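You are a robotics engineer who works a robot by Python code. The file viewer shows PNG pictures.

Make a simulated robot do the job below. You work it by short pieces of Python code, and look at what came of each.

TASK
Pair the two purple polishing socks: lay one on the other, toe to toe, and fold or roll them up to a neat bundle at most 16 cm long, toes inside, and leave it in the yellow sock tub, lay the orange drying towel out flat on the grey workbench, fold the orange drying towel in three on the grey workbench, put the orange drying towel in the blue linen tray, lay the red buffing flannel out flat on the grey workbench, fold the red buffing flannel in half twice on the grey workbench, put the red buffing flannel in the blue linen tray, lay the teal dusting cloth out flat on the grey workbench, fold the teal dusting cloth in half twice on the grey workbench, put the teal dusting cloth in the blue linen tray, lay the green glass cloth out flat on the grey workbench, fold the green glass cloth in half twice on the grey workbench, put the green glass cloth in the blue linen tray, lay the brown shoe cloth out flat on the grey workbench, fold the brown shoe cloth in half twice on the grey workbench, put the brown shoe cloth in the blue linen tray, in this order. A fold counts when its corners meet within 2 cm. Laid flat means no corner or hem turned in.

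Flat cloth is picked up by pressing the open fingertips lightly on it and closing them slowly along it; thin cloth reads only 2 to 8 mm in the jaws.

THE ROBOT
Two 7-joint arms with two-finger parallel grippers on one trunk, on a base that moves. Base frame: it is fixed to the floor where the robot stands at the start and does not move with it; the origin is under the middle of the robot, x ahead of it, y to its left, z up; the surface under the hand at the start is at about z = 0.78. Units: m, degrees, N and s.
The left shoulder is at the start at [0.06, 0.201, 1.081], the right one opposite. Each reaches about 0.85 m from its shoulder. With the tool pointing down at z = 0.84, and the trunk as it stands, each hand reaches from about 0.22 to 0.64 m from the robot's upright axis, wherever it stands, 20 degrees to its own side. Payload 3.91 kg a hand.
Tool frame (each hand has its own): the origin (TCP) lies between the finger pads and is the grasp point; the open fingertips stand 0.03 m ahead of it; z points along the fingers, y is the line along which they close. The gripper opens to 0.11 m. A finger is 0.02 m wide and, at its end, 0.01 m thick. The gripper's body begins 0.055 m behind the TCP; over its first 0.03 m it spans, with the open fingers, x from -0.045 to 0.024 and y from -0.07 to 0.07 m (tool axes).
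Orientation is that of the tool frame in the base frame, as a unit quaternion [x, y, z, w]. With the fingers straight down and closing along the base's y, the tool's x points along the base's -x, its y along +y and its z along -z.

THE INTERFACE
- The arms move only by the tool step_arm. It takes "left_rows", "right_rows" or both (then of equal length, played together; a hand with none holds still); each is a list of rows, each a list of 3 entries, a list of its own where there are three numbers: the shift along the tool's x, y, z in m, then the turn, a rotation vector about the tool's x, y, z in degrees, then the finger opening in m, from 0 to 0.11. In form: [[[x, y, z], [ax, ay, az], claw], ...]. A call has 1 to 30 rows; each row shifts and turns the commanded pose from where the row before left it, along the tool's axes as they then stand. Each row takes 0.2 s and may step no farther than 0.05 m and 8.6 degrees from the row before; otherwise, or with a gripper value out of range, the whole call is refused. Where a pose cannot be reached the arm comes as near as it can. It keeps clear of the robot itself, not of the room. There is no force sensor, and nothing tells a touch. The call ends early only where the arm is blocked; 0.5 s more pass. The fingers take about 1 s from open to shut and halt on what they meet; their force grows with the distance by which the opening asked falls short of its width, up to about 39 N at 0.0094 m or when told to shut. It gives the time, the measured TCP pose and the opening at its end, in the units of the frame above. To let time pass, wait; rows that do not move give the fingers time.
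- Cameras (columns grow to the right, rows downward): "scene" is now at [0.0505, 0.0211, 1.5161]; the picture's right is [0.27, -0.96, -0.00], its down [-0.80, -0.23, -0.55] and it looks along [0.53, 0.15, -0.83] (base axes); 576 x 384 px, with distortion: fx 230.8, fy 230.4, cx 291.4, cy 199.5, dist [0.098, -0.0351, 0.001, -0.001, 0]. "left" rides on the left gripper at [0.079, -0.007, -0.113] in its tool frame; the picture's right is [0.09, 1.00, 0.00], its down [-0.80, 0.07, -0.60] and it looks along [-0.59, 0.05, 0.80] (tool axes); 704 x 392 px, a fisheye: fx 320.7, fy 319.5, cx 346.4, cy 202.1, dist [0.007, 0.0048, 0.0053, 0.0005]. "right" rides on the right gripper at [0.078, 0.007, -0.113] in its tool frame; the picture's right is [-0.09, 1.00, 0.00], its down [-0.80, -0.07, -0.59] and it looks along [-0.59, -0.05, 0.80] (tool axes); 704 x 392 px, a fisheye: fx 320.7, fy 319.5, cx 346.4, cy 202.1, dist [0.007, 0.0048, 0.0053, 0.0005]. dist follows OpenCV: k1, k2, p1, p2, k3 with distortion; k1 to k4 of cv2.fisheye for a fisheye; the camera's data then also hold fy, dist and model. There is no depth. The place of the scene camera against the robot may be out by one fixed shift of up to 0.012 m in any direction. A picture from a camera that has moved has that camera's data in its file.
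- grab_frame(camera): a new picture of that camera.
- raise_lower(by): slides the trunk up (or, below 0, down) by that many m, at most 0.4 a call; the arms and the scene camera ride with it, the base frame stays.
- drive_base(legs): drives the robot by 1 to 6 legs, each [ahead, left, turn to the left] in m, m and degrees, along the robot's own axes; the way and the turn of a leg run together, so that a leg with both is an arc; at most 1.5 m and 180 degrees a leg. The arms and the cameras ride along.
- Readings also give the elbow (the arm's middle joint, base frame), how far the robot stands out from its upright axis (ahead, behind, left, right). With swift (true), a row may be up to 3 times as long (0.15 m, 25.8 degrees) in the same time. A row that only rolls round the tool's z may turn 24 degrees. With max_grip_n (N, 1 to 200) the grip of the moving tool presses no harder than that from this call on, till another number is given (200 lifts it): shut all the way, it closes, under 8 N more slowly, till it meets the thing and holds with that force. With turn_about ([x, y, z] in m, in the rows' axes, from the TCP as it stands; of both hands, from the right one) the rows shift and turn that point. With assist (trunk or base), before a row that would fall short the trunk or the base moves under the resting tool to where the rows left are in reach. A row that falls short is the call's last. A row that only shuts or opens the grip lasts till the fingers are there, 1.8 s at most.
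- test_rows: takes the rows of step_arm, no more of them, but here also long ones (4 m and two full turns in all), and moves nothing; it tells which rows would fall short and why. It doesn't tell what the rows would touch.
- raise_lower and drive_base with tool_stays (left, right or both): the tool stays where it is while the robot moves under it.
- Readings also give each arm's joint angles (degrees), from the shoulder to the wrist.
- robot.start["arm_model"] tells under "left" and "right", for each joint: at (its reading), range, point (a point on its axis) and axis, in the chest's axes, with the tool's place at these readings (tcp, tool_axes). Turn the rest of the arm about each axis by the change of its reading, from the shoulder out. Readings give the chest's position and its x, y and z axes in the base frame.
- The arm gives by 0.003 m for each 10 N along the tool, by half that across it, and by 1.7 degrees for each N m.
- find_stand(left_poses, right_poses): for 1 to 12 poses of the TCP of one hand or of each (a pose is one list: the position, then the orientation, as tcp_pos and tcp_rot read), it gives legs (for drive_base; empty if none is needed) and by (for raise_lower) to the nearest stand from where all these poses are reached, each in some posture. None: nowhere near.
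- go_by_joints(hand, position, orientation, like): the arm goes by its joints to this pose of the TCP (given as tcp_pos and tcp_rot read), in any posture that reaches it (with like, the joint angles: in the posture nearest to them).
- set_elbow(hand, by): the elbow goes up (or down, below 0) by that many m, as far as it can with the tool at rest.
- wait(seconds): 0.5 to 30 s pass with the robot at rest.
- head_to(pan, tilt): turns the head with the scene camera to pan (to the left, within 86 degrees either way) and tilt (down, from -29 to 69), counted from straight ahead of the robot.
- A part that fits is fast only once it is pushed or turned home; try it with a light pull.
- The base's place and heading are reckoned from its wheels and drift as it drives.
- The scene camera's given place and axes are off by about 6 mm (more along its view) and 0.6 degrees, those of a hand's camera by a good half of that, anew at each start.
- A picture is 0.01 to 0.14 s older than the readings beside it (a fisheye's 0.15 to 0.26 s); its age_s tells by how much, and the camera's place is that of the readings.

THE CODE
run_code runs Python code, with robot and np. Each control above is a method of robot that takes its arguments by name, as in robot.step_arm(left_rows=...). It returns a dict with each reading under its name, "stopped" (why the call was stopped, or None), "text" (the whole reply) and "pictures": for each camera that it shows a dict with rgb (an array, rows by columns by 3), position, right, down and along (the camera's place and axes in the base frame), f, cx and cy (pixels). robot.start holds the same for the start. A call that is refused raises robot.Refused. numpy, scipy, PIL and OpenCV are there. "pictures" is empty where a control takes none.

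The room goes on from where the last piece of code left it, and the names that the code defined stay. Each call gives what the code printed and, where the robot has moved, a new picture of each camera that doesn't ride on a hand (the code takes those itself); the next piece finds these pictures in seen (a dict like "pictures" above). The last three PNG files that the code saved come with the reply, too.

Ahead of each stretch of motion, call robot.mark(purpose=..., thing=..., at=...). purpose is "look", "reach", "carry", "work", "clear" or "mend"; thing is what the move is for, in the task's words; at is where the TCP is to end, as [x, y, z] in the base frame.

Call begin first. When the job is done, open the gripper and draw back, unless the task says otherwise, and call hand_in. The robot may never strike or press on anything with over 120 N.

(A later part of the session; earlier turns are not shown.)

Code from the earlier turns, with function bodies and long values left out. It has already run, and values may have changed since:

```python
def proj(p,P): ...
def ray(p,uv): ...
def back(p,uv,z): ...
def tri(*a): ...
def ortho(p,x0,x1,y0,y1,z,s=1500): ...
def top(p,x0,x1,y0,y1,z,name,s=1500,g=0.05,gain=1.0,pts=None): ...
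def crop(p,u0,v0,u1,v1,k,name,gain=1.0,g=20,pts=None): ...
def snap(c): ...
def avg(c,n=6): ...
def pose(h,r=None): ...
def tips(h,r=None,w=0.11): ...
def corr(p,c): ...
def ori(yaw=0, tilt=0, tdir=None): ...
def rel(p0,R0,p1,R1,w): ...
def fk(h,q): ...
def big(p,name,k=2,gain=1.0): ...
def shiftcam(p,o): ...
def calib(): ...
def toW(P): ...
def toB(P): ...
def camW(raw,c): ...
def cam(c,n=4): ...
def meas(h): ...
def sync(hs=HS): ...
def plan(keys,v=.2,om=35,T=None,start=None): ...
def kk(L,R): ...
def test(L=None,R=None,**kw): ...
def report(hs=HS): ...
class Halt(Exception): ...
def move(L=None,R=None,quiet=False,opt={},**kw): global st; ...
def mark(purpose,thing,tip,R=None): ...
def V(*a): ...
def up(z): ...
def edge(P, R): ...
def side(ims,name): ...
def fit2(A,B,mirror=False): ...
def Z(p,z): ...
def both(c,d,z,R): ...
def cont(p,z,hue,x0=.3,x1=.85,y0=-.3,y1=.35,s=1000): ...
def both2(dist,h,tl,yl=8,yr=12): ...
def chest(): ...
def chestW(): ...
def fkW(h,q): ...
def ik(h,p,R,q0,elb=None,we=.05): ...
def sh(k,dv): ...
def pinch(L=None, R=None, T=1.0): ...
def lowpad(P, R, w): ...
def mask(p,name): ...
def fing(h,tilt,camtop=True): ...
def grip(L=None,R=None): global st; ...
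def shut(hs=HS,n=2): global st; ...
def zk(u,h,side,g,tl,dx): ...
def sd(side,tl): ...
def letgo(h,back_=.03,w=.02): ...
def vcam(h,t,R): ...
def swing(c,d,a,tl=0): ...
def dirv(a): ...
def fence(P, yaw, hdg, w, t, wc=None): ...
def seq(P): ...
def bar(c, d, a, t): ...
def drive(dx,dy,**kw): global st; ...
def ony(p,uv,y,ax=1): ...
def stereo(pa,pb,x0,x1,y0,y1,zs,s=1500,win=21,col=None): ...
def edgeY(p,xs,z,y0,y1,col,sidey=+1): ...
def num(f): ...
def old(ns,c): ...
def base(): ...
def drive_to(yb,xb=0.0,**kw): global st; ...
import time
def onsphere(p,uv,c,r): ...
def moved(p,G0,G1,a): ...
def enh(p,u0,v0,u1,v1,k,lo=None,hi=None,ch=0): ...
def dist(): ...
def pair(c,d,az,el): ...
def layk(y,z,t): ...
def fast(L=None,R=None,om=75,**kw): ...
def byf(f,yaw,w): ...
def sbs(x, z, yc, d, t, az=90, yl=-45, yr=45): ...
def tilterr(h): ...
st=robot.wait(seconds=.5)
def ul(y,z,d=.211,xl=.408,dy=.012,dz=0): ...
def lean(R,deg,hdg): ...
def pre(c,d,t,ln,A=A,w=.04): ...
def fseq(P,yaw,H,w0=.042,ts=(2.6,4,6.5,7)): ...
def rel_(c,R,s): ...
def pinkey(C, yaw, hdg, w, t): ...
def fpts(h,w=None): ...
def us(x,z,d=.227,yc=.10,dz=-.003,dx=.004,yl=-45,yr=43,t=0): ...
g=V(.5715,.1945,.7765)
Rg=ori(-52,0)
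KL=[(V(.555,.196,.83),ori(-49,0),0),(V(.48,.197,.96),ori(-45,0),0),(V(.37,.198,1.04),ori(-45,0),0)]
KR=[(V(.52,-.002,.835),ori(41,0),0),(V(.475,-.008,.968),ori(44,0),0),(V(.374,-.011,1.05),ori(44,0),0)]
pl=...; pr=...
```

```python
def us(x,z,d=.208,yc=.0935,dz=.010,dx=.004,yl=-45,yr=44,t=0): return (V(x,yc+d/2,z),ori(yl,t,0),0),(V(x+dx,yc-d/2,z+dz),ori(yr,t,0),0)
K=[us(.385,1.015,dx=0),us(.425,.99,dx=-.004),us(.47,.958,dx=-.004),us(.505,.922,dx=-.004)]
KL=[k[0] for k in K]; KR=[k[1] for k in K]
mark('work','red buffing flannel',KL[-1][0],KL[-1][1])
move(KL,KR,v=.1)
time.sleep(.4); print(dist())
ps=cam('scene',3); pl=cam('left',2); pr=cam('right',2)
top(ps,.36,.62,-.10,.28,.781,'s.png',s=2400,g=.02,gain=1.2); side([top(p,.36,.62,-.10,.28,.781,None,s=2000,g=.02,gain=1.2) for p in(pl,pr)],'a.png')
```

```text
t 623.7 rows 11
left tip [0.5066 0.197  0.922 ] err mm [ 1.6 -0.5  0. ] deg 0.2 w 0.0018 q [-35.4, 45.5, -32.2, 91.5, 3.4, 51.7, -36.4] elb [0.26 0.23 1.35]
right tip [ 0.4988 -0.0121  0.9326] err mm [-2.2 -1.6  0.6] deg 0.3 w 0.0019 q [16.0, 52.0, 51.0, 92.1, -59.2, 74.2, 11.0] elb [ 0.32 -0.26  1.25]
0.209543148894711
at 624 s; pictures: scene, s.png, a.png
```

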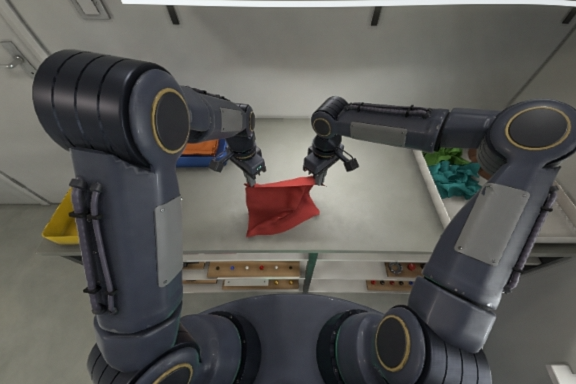

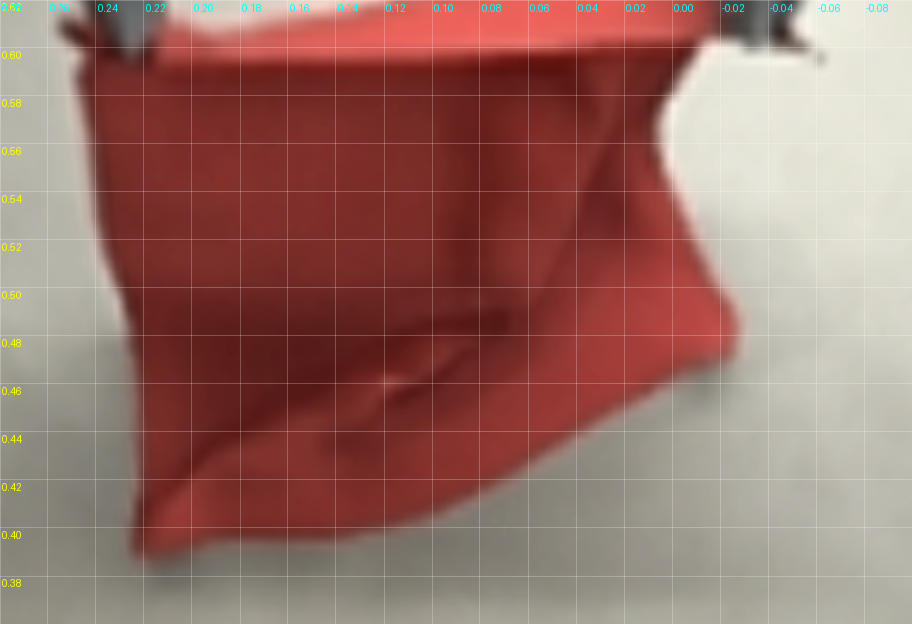

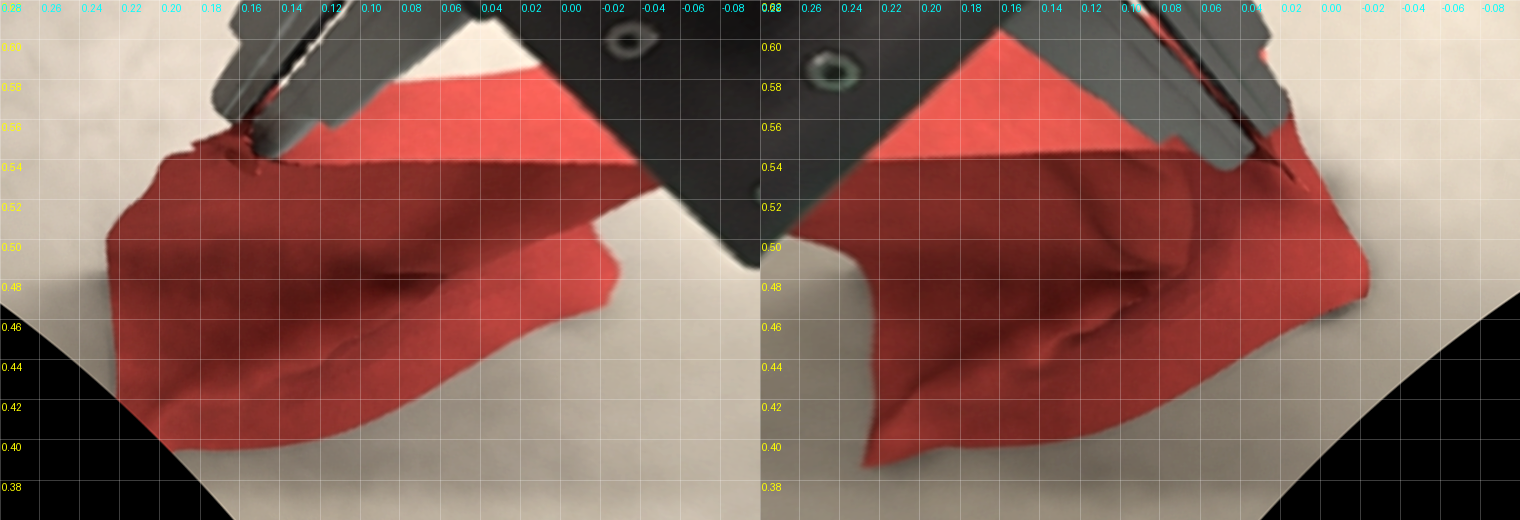

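```python
K=[us(.56,.926,dx=-.004),us(.612,.928,dx=-.002)]
KL=[k[0] for k in K]; KR=[k[1] for k in K]
mark('work','red buffing flannel',KL[-1][0],KL[-1][1])
move(KL,KR,v=.09)
time.sleep(.4); print(dist())
ps=cam('scene',3); pl=cam('left',2); pr=cam('right',2)
top(ps,.40,.66,-.10,.28,.781,'s.png',s=2400,g=.02,gain=1.2); side([top(p,.40,.66,-.10,.28,.781,None,s=2000,g=.02,gain=1.2) for p in(pl,pr)],'a.png')
```

```text
t 625.9 rows 8
left tip [0.6154 0.1983 0.9278] err mm [ 3.4  0.8 -0.2] deg 0.2 w 0.0018 q [-25.1, 58.6, -29.1, 61.3, 5.2, 66.7, -38.8] elb [0.33 0.23 1.29]
right tip [ 0.6071 -0.0131  0.9404] err mm [-2.9 -2.6  2.4] deg 0.3 w 0.0019 q [8.1, 63.0, 48.1, 62.5, -60.5, 83.3, -4.3] elb [ 0.36 -0.21  1.21]
0.21190185698042635
at 626 s; pictures: scene, s.png, a.png
```

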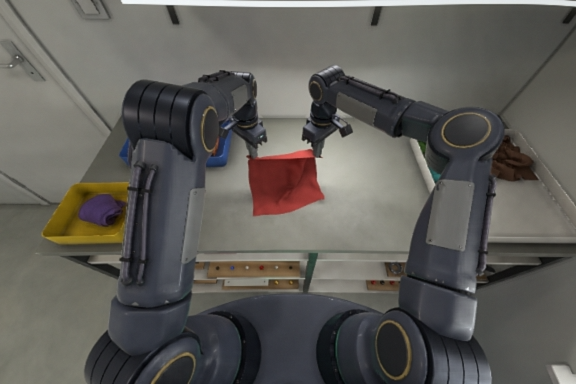

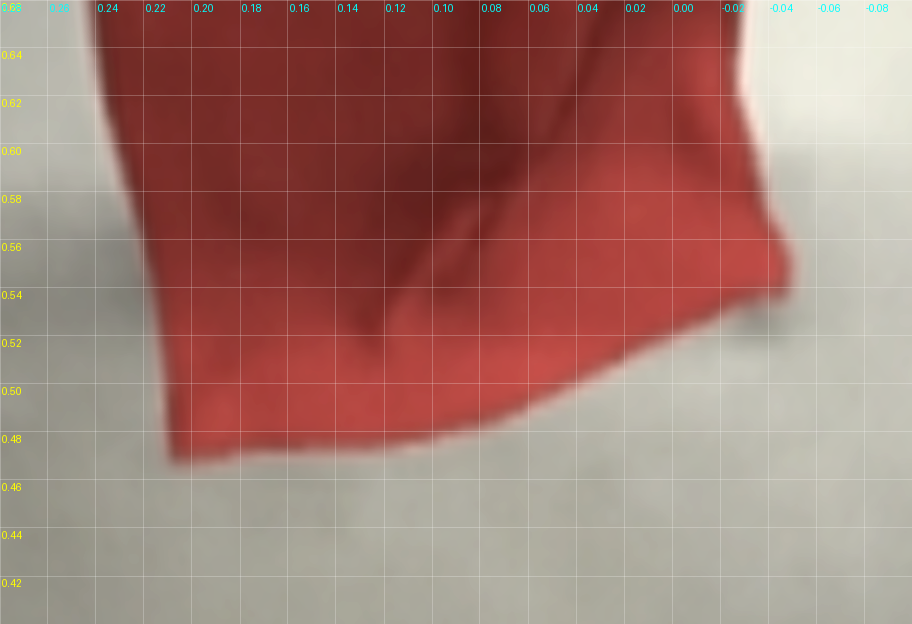

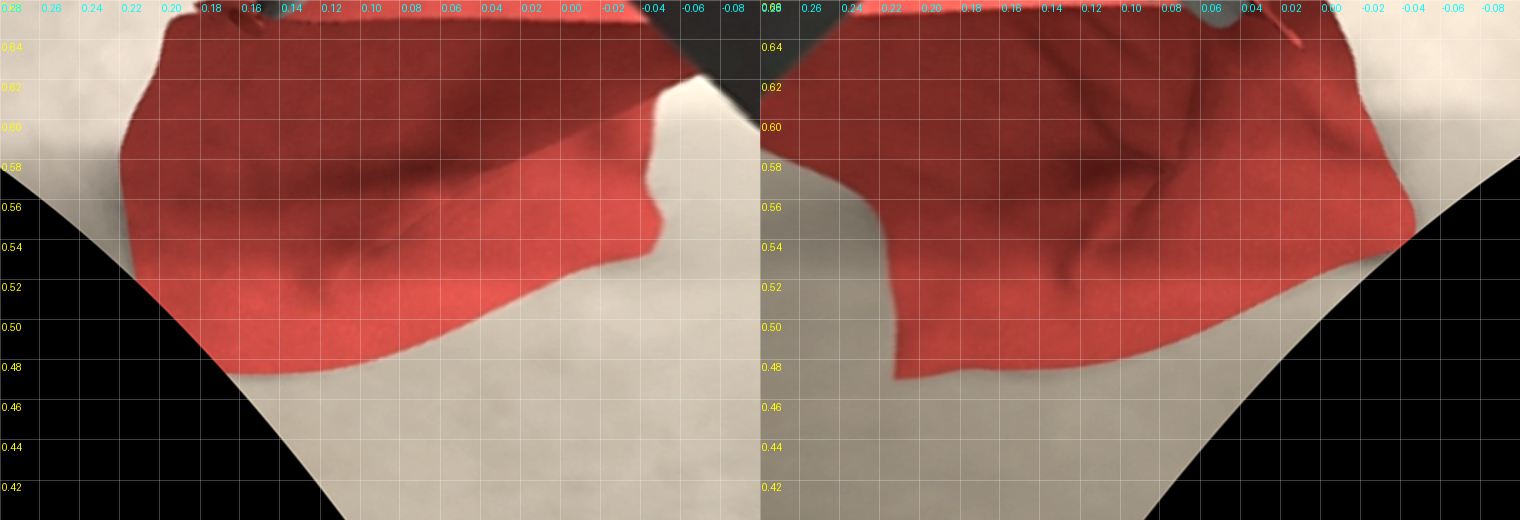

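```python
KL=[(V(.603,.198,.888),ori(-42,0),0),(V(.592,.198,.849),ori(-38,0),0),(V(.560,.193,.845),ori(-36,0),0),(V(.527,.187,.822),ori(-36,0),0),(V(.509,.184,.798),ori(-36,0),0)]
KR=[(V(.628,-.006,.898),ori(48,0),0),(V(.645,.002,.857),ori(54,0),0),(V(.608,-.006,.853),ori(56,0),0),(V(.573,-.013,.826),ori(56,0),0),(V(.553,-.017,.798),ori(56,0),0)]
if test(KL,KR,v=.1):
    mark('work','red buffing flannel',KL[-1][0],KL[-1][1])
    move(KL,KR,v=.09)
    time.sleep(.4); print(dist())
    ps=cam('scene',3); pl=cam('left',2); pr=cam('right',2)
    side([crop(pl,100,0,620,300,1.5,None,g=0),crop(pr,100,0,620,300,1.5,None,g=0)],'s.png')
    side([top(pl,.44,.66,.12,.26,.782,None,s=3800,g=.02,gain=1.2),top(pr,.49,.71,-.08,.06,.782,None,s=3800,g=.02,gain=1.2)],'a.png')
    top(ps,.44,.72,-.08,.28,.782,'b.png',s=2500,g=.02,gain=1.2)
```

```text
test 12 every row is in reach
t 629.0 rows 13
left tip [0.5121 0.1846 0.7982] err mm [3.1 0.6 0.2] deg 0.5 w 0.0018 q [-29.5, 61.1, -29.2, 90.5, 9.7, 37.2, -30.4] elb [0.32 0.2  1.28]
right tip [ 0.5498 -0.0193  0.7982] err mm [-3.2 -2.3  0.2] deg 0.3 w 0.0019 q [16.3, 69.5, 42.8, 81.2, -70.7, 65.8, -4.3] elb [ 0.37 -0.24  1.16]
0.20737360526266982
at 629 s; pictures: scene, s.png, a.png, b.png
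```

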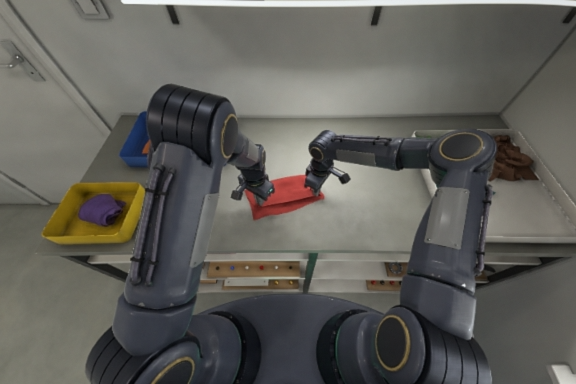

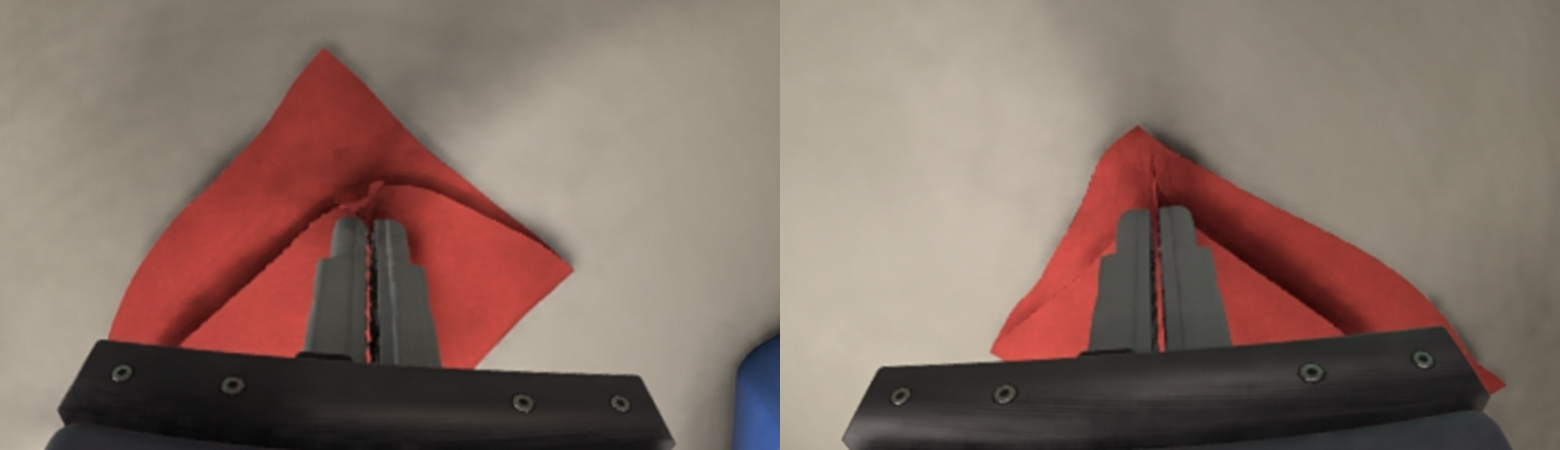

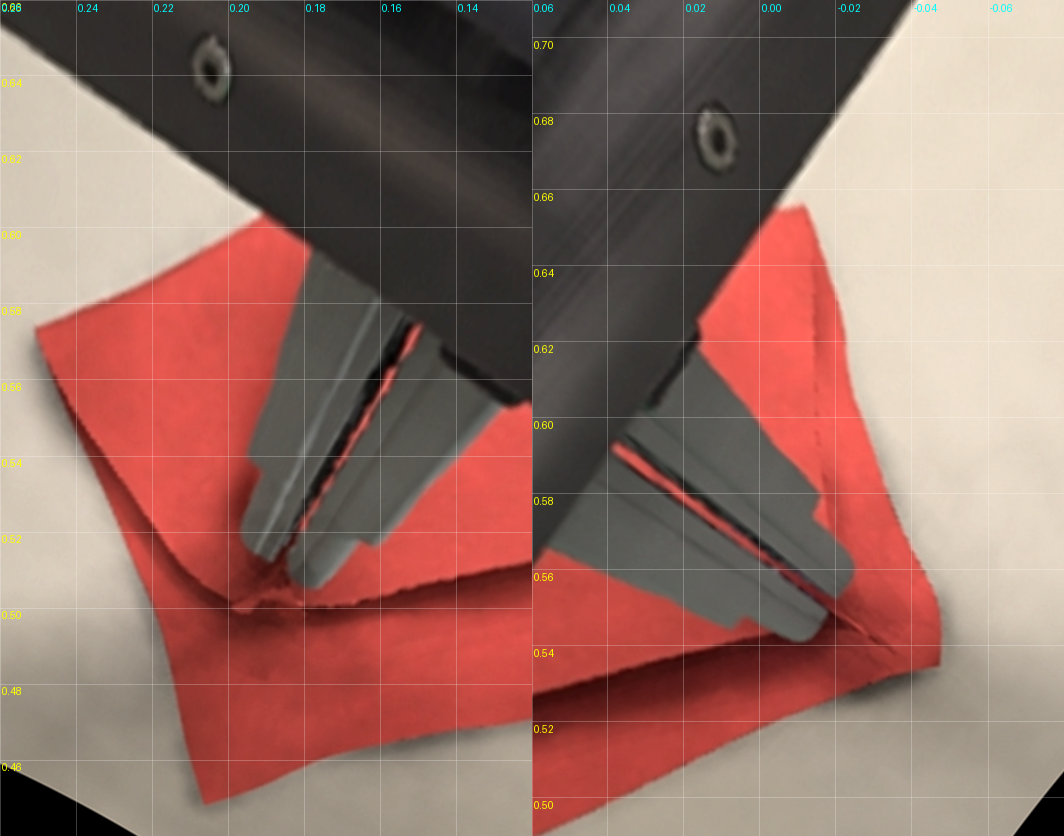

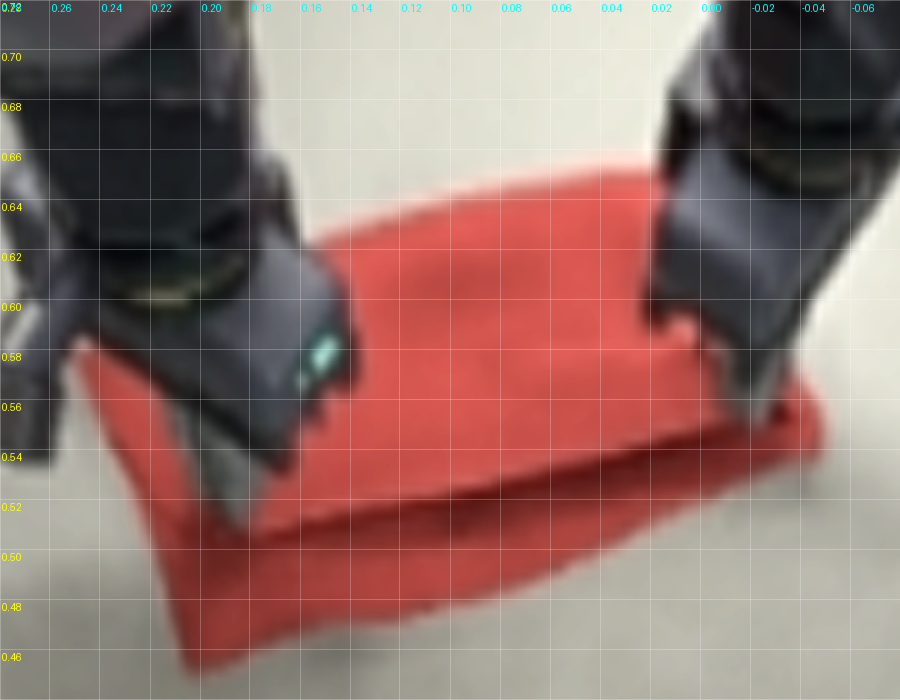

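```python
RLu=ori(-30,0); RRu=ori(60,0)
gl=V(.5005,.187,.7805); gr=V(.552,-.016,.7795)
ol=V(.4765,.189,.7805); orr=V(.5475,-.023,.7795)
mark('work','red buffing flannel',ol,RLu)
move([(gl,RLu,0)],[(gr,RRu,0)],v=.04,quiet=True)
move([(ol,RLu,.045)],[(orr,RRu,.032)],T=[1.3])
time.sleep(.4)
pl=cam('left',2); pr=cam('right',2)
side([crop(pl,100,0,620,300,1.5,None,g=0),crop(pr,100,0,620,300,1.5,None,g=0)],'s.png')
side([top(pl,.42,.60,.12,.26,.782,None,s=4000,g=.02,gain=1.2),top(pr,.50,.68,-.08,.06,.782,None,s=4000,g=.02,gain=1.2)],'a.png')
```

```text
t 632.2 rows 8
left tip [0.4802 0.187  0.7814] err mm [ 3.7 -2.   0.9] deg 0.5 w 0.0446 q [-30.7, 60.9, -29.5, 97.7, 12.0, 30.6, -26.0] elb [0.32 0.2  1.29]
right tip [ 0.5467 -0.0221  0.7818] err mm [-0.8  0.9  2.3] deg 0.5 w 0.0314 q [17.1, 70.5, 41.6, 82.1, -72.1, 63.8, -7.8] elb [ 0.37 -0.25  1.15]
at 632 s; pictures: scene, s.png, a.png
```

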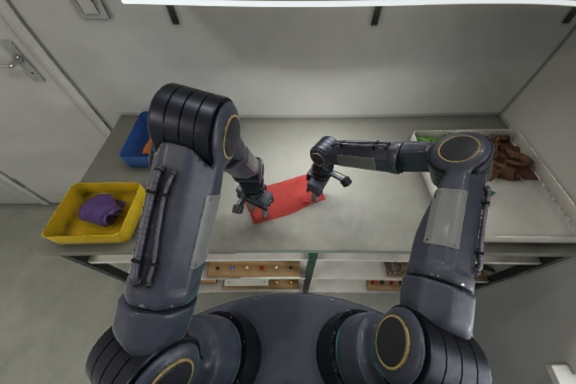

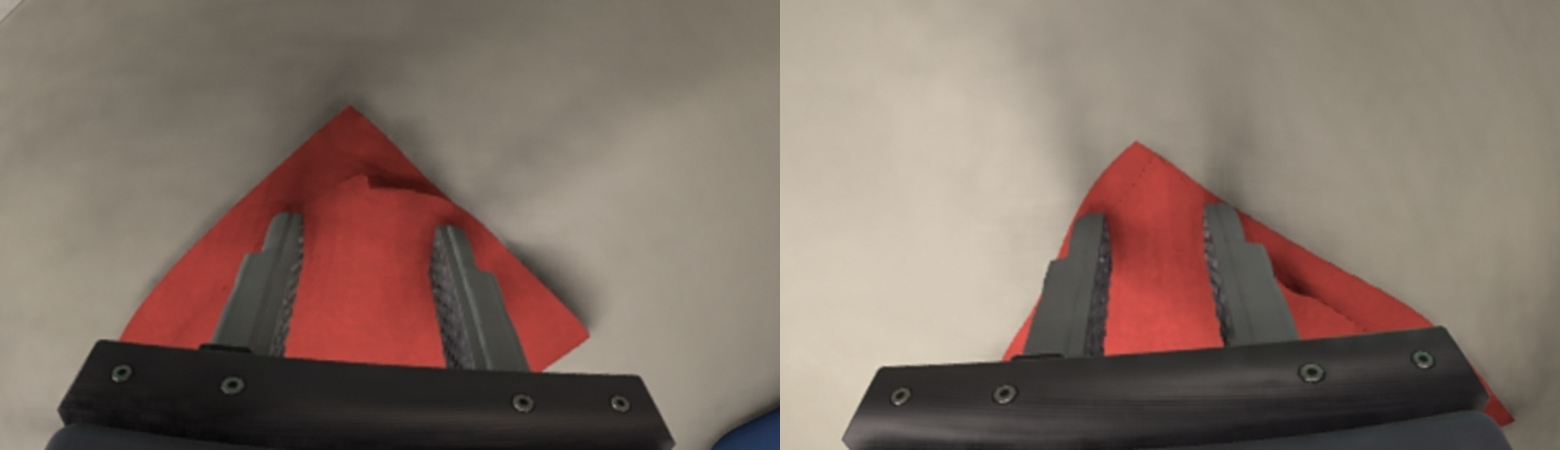

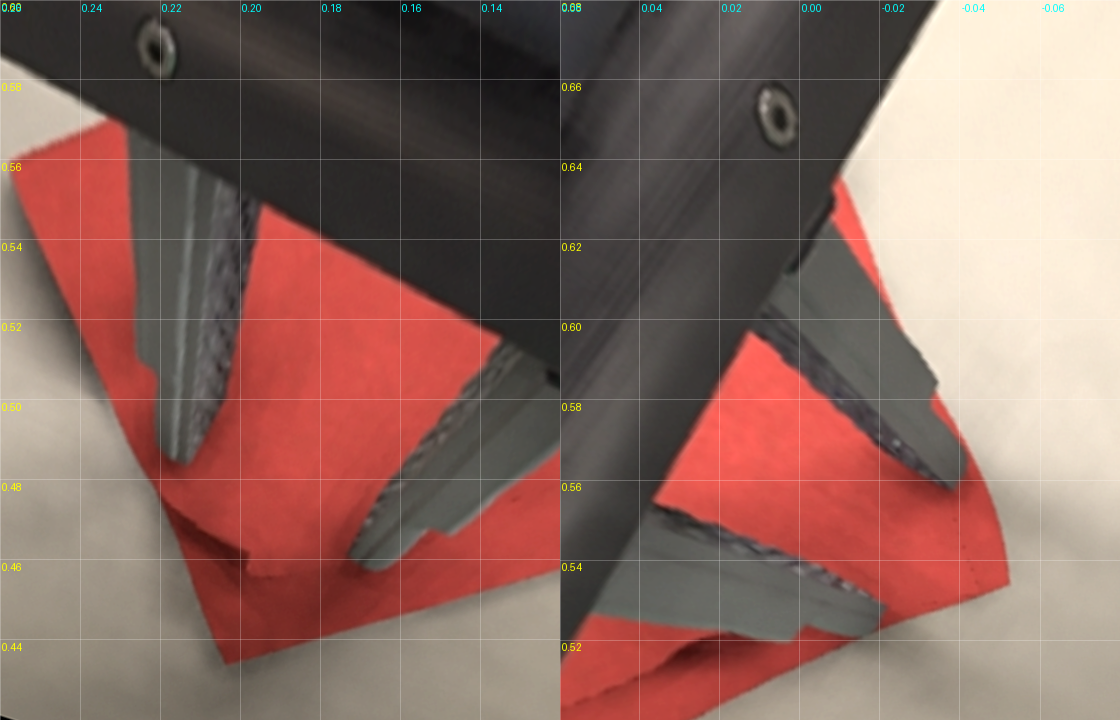

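```python
mark('clear','red buffing flannel',V(.48,.20,.825),RLu)
move([(ol+up(.02),RLu,.046),(V(.482,.205,.825),ori(-50,0),.046)],[(orr+up(.02),RRu,.033),(V(.50,.0,.84),ori(45,0),.03)],v=.1,om=40)
time.sleep(.4); pl=cam('left',4); ps=cam('scene',6); pr=cam('right',3)
side([crop(pl,220,30,520,260,3,None,g=20,gain=1.2),top(pl,.41,.60,.12,.28,.782,None,s=4000,g=.01,gain=1.2)],'a.png')
side([top(ps,.40,.70,-.08,.28,.782,None,s=2200,g=.02,gain=1.2),top(pr,.40,.70,-.08,.28,.782,None,s=2200,g=.02,gain=1.2)],'b.png')
```

```text
t 634.2 rows 6
left tip [0.4843 0.2045 0.8261] err mm [ 2.3 -0.5  1.1] deg 0.6 w 0.0448 q [-29.5, 53.6, -28.4, 98.3, 4.6, 35.8, -42.4] elb [0.3  0.23 1.31]
right tip [ 0.4972 -0.0031  0.841 ] err mm [-2.8 -3.1  1. ] deg 0.4 w 0.0299 q [15.5, 61.4, 44.8, 94.1, -68.4, 65.7, 15.8] elb [ 0.35 -0.25  1.21]
at 634 s; pictures: scene, a.png, b.png
```

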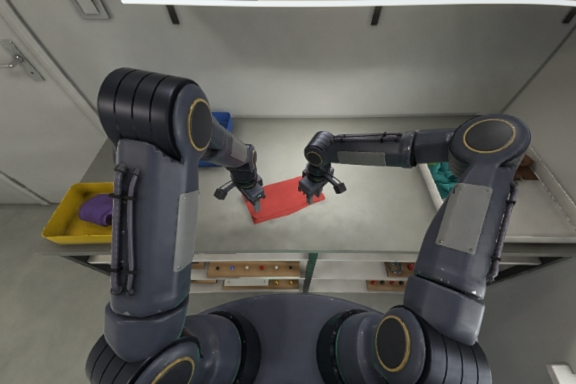

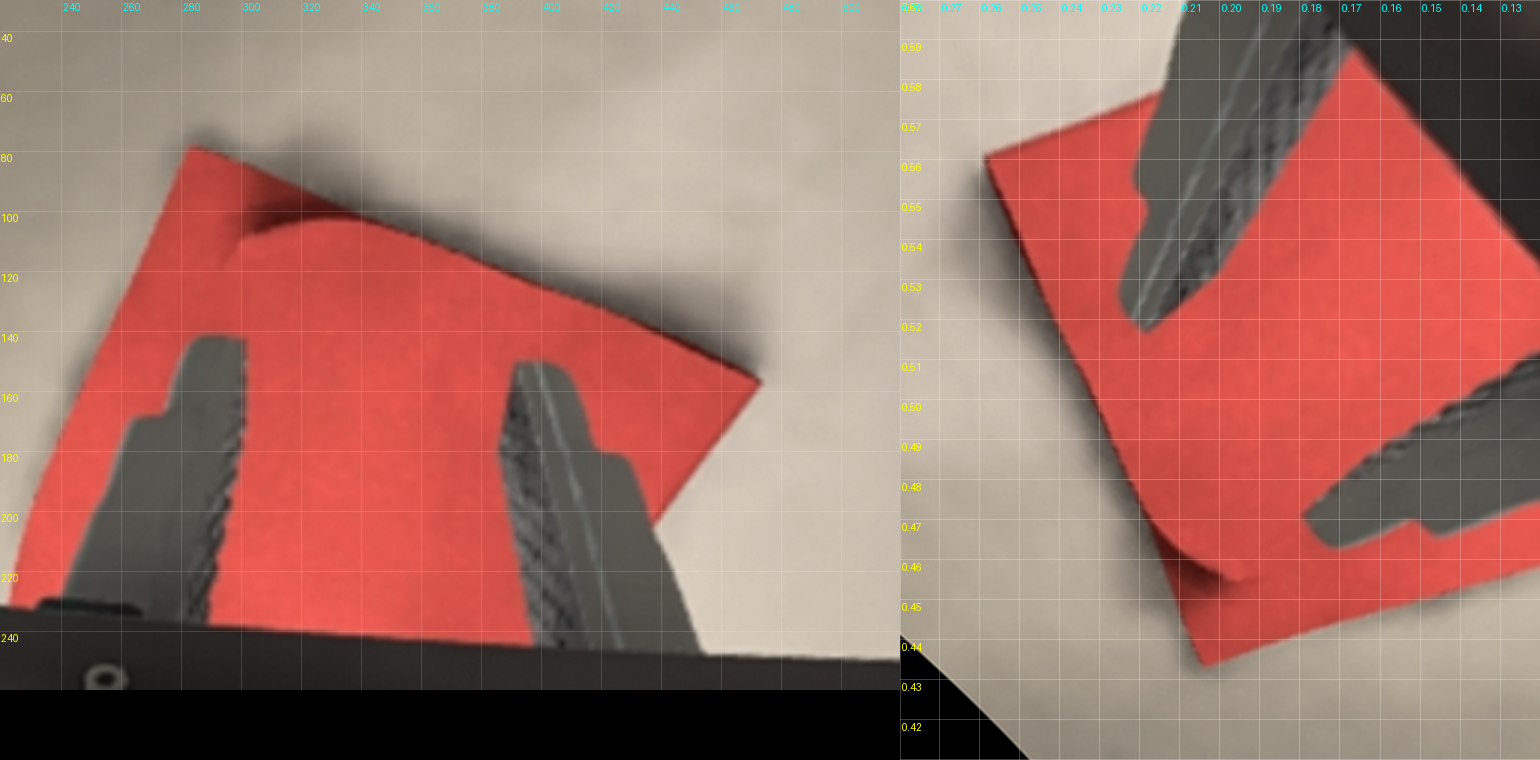

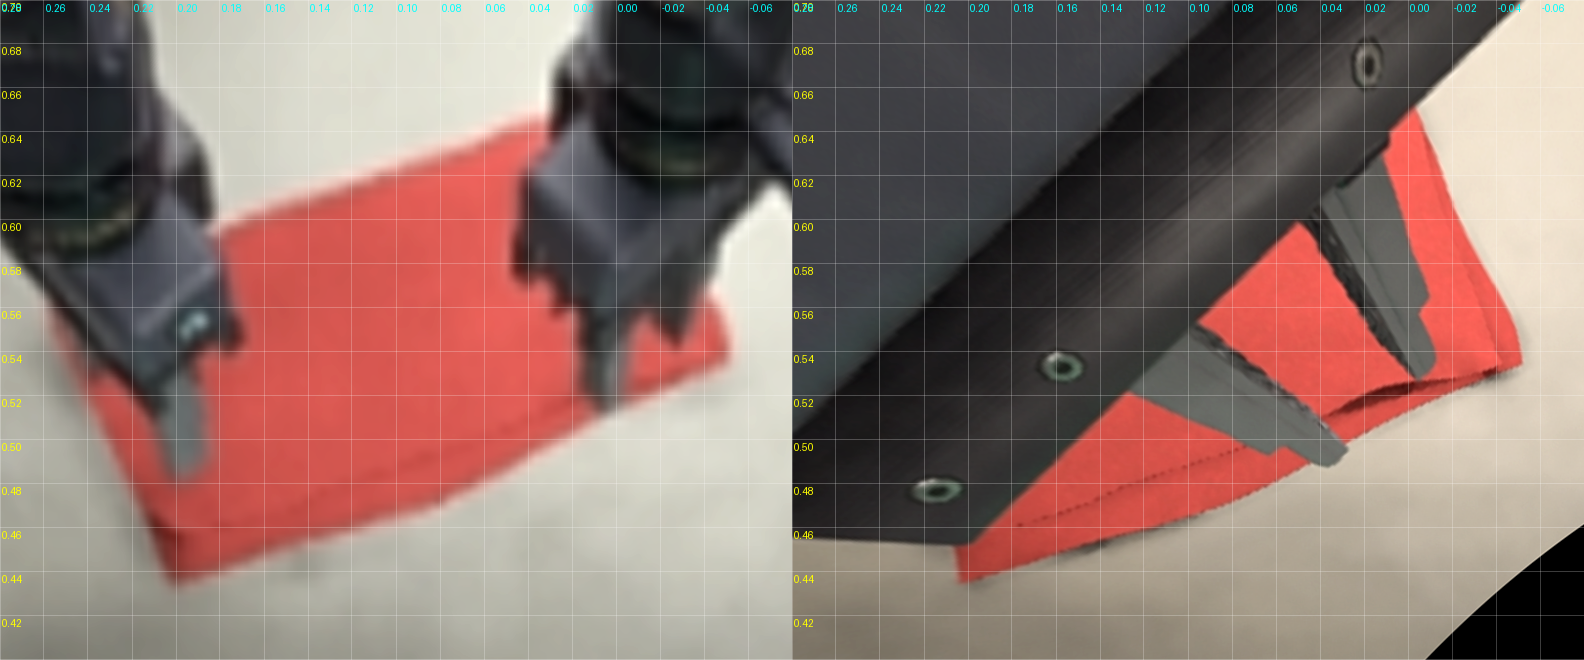

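```python
RP=lean(ori(108,0),38,108); pin=edge(V(.4565,.128,.7775),RP)
g=V(.452,.211,.7800)+dirv(-28)*.034+V(-.003,0,0); Rg=ori(-28,0)
KL=[(g+V(0,.01,.04),ori(-38,0),.042),(g+up(.02),Rg,.04),(g,Rg,.04)]
KR=[(pin+V(.01,-.06,.05),lean(ori(80,0),22,108),.012),(pin+up(.018),RP,.003),(pin,RP,.003)]
if test(KL+[(g+V(-.03,.005,.02),Rg,0)],KR,om=42):
    mark('mend','red buffing flannel',g,Rg)
    move(KL,KR,v=[.15,.12,.05],om=42)
    a0=cam('left',1)
    move([(g,Rg,0)],None,T=[1.2])
    time.sleep(.3); a1=cam('left',1)
    side([crop(p,200,30,500,250,2.7,None,g=0,gain=1.2) for p in(a0,a1)],'a.png')
```

```text
test 16 every row is in reach
t 637.7 rows 16
left tip [0.4824 0.1951 0.7822] err mm [3.4 0.  2.2] deg 0.3 w 0.0401 q [-30.7, 61.2, -30.7, 97.4, 13.8, 30.9, -26.5] elb [0.32 0.2  1.29]
right tip [0.4531 0.135  0.7873] err mm [-0.9 -0.5  3.7] deg 0.4 w 0.004 q [29.5, 88.2, 60.9, 90.7, -66.4, 53.4, -57.4] elb [ 0.36 -0.28  1.03]
t 646.1 rows 8
left tip [0.4807 0.1955 0.7816] err mm [1.7 0.4 1.6] deg 0.6 w 0.0 q [-30.7, 61.3, -30.8, 97.2, 13.7, 31.2, -26.3] elb [0.32 0.2  1.29]
at 646 s; pictures: scene, a.png
```

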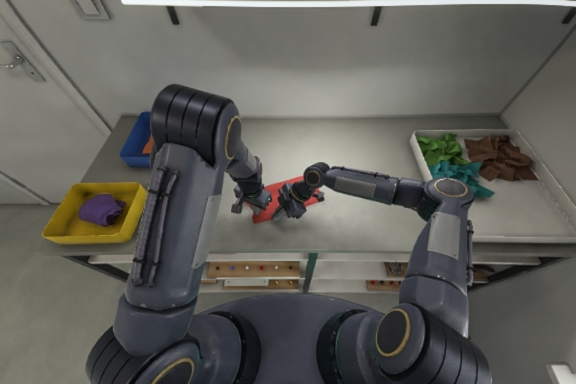

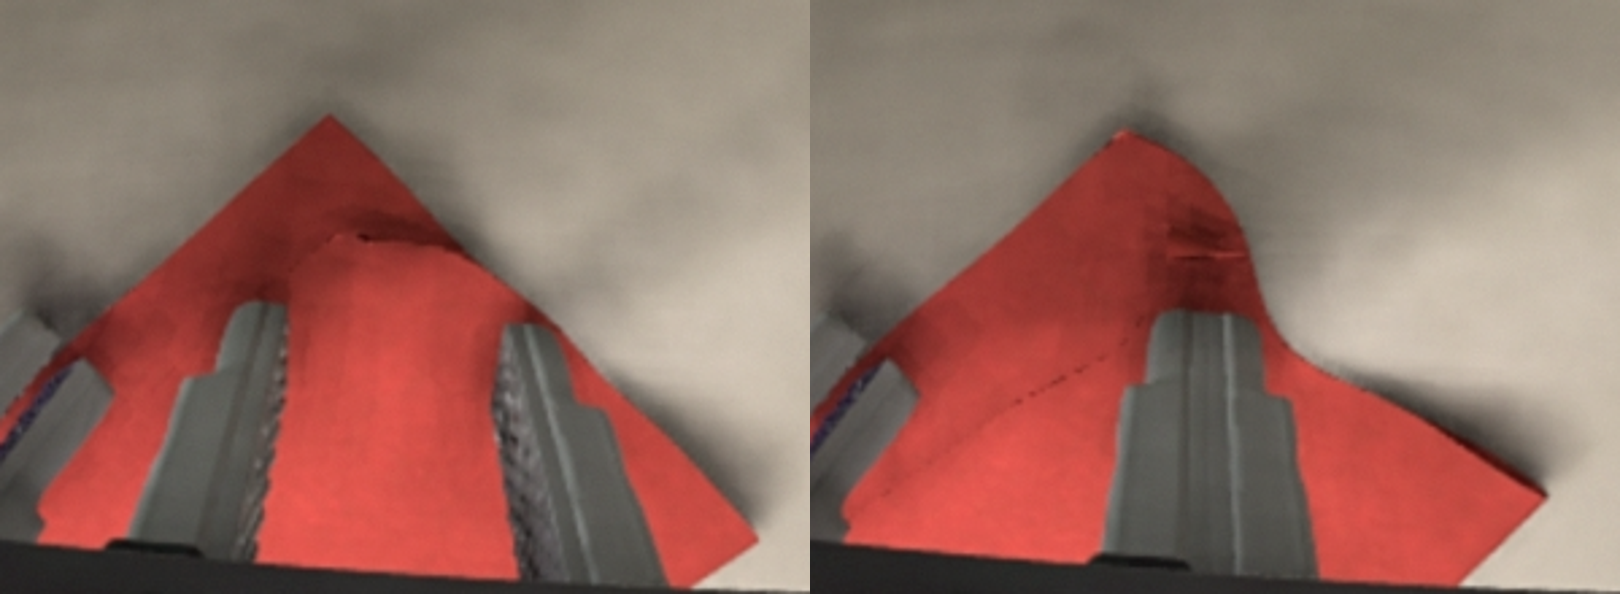

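```python
mark('mend','red buffing flannel',V(.462,.205,.81),ori(-105,0))
move([(g,Rg,.04)],None,T=[.7],quiet=True)
K=[(g+up(.025),ori(-40,0),.04),(V(.461,.208,.815),ori(-108,0),.032)]
fast(K,None,om=65)
time.sleep(.4); pl=cam('left',4)
side([crop(pl,250,40,470,250,3.6,None,g=20,gain=1.2),top(pl,.42,.52,.15,.26,.782,None,s=7000,g=.01,gain=1.2)],'a.png'); print(pl['position'])
```

```text
test 8 every row is in reach
t 651.4 rows 8
left tip [0.464  0.2083 0.8139] err mm [ 3.   0.3 -1.1] deg 0.5 w 0.0324 q [-20.4, 50.2, -15.3, 102.9, -15.6, 32.5, -84.3] elb [0.31 0.27 1.32]
[0.4812 0.2879 0.9609]
at 651 s; pictures: scene, a.png
```

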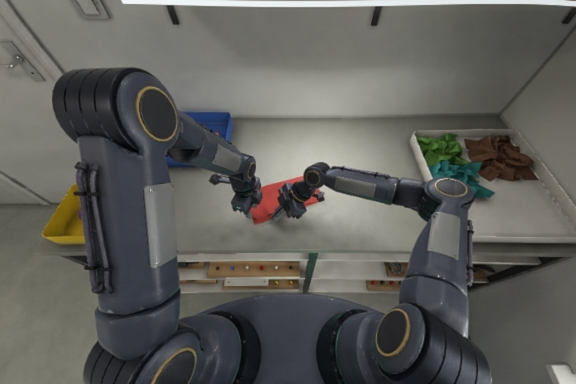

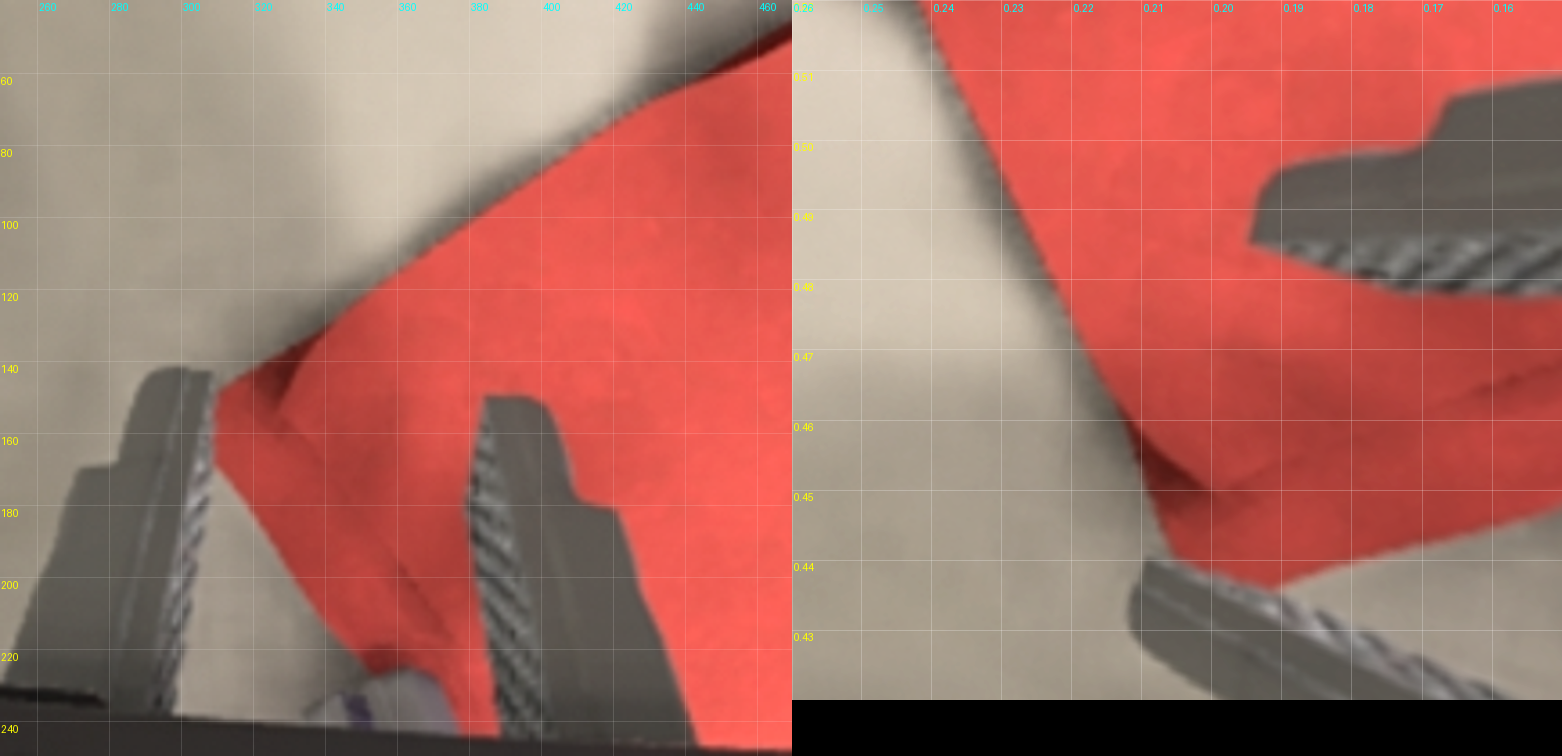

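```python
g=V(.459,.2025,.7815); Rg=ori(-108,0)
mark('mend','red buffing flannel',g,Rg)
move([(g+up(.012),Rg,.032),(g,Rg,.032)],None,v=[.08,.05])
move([(g,Rg,0)],None,T=[.9])
time.sleep(.3); pl=cam('left',2)
crop(pl,250,40,470,250,3.6,'a.png',g=0,gain=1.2)
```

```text
t 652.5 rows 4
left tip [0.4601 0.202  0.7818] err mm [ 1.1 -0.5  0.3] deg 0.5 w 0.0324 q [-19.8, 55.2, -15.3, 102.5, -16.0, 28.0, -82.9] elb [0.33 0.26 1.29]
t 655.4 rows 6
left tip [0.46   0.2035 0.7819] err mm [1.  1.  0.4] deg 0.3 w 0.0019 q [-19.3, 54.9, -15.1, 102.9, -16.1, 27.4, -83.2] elb [0.33 0.26 1.29]
at 655 s; pictures: scene, a.png
```

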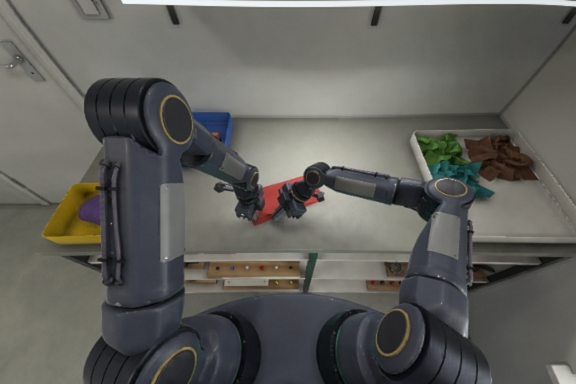

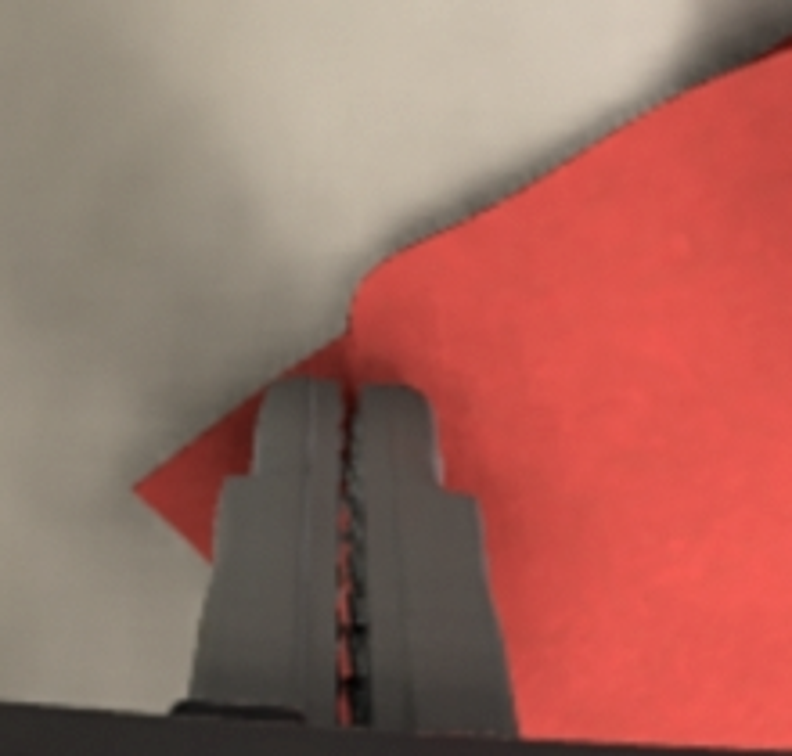

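```python
print(back(pl,(287,175.5),.781))
g2=V(.4445,.199,.791); Rg2=ori(-108,18,-18)
move([(g+V(-.003,0,.009),ori(-108,6,-18),0),(g2,Rg2,0)],None,v=.03)
time.sleep(.4); pl=cam('left',3); ps=cam('scene',3)
side([crop(pl,230,10,530,250,2.8,None,g=20,gain=1.2),top(pl,.41,.60,.14,.28,.782,None,s=4000,g=.01,gain=1.2)],'a.png')
```

```text
[0.4273 0.2013 0.781 ]
t 656.8 rows 5
left tip [0.4463 0.1985 0.7903] err mm [ 1.8 -0.5 -0.7] deg 0.4 w 0.0019 q [-28.0, 52.0, -24.7, 120.7, -18.1, -4.1, -78.1] elb [0.3  0.24 1.32]
at 657 s; pictures: scene, a.png
```

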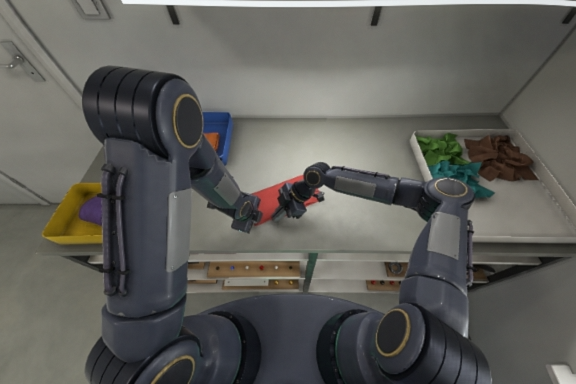

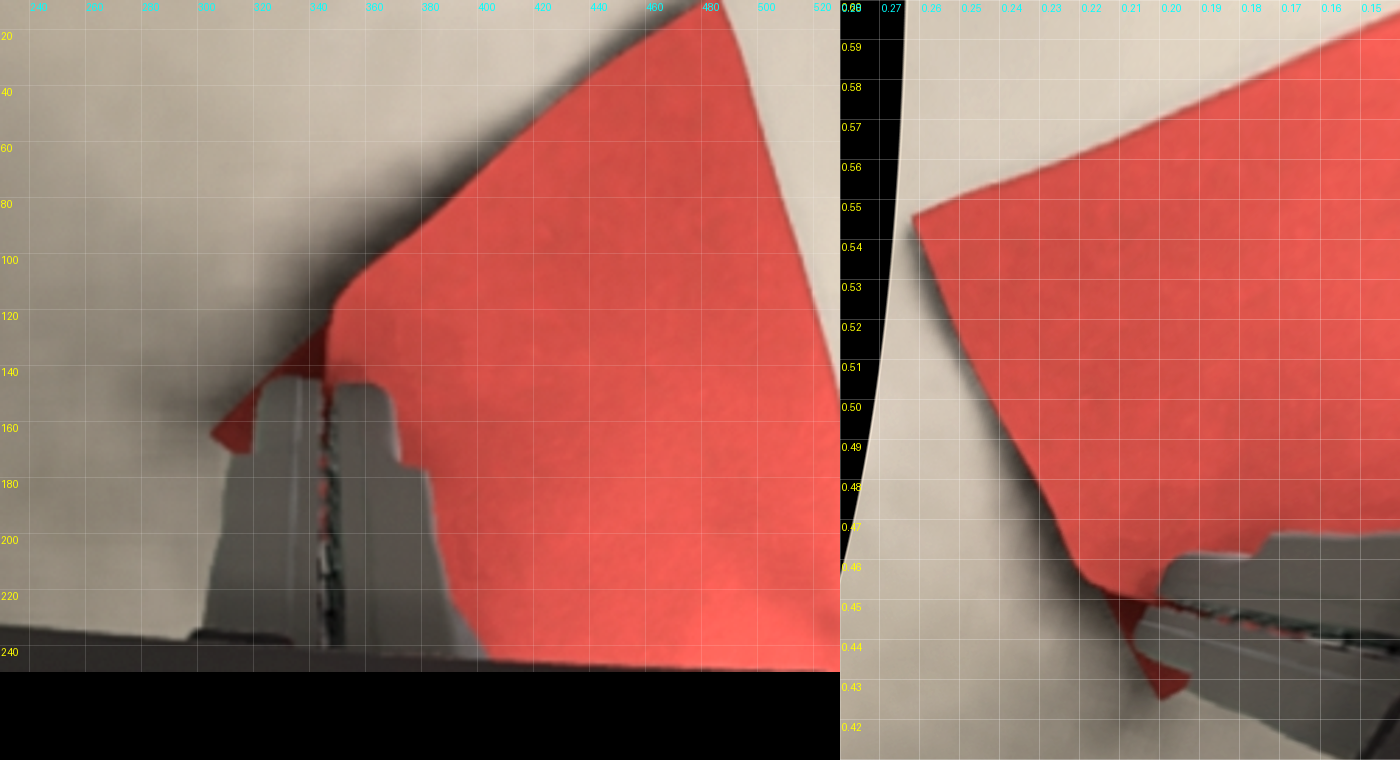

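```python
d_=dirv(-18); c=V(.4445,.199,.7865)
mark('clear','red buffing flannel',V(.46,.24,.85),ori(-70,0))
move([(c,ori(-108,8,-18),0),(c-d_*.015+up(.002),ori(-108,6,-18),.03)],None,v=.04,T=[.3,.7],quiet=True)
move([(c-d_*.015+up(.03),ori(-105,3,-18),.032),(V(.455,.235,.85),ori(-60,0),.04)],[(pin+up(.025),RP,.004),(V(.53,.05,.88),ori(110,5,108),.03)],v=.15,om=42)
time.sleep(.4); pl=cam('left',3); ps=cam('scene',6); pr=cam('right',3)
side([crop(pl,230,30,530,260,2.8,None,g=20,gain=1.2),top(pl,.40,.58,.14,.29,.782,None,s=4000,g=.01,gain=1.2)],'a.png')
side([top(ps,.40,.70,-.08,.30,.782,None,s=2100,g=.02,gain=1.2),top(pr,.40,.70,-.08,.30,.782,None,s=2100,g=.02,gain=1.2)],'b.png')
```

```text
t 661.6 rows 9
left tip [0.4566 0.2344 0.8504] err mm [ 1.6 -0.6  0.4] deg 0.4 w 0.0426 q [-28.3, 45.5, -28.2, 106.0, -0.7, 34.5, -52.0] elb [0.28 0.26 1.34]
right tip [0.5287 0.0472 0.8817] err mm [-1.3 -2.8  1.7] deg 0.3 w 0.0298 q [14.5, 68.9, 58.0, 82.1, -69.3, 77.1, -51.9] elb [ 0.37 -0.23  1.17]
at 662 s; pictures: scene, a.png, b.png
```

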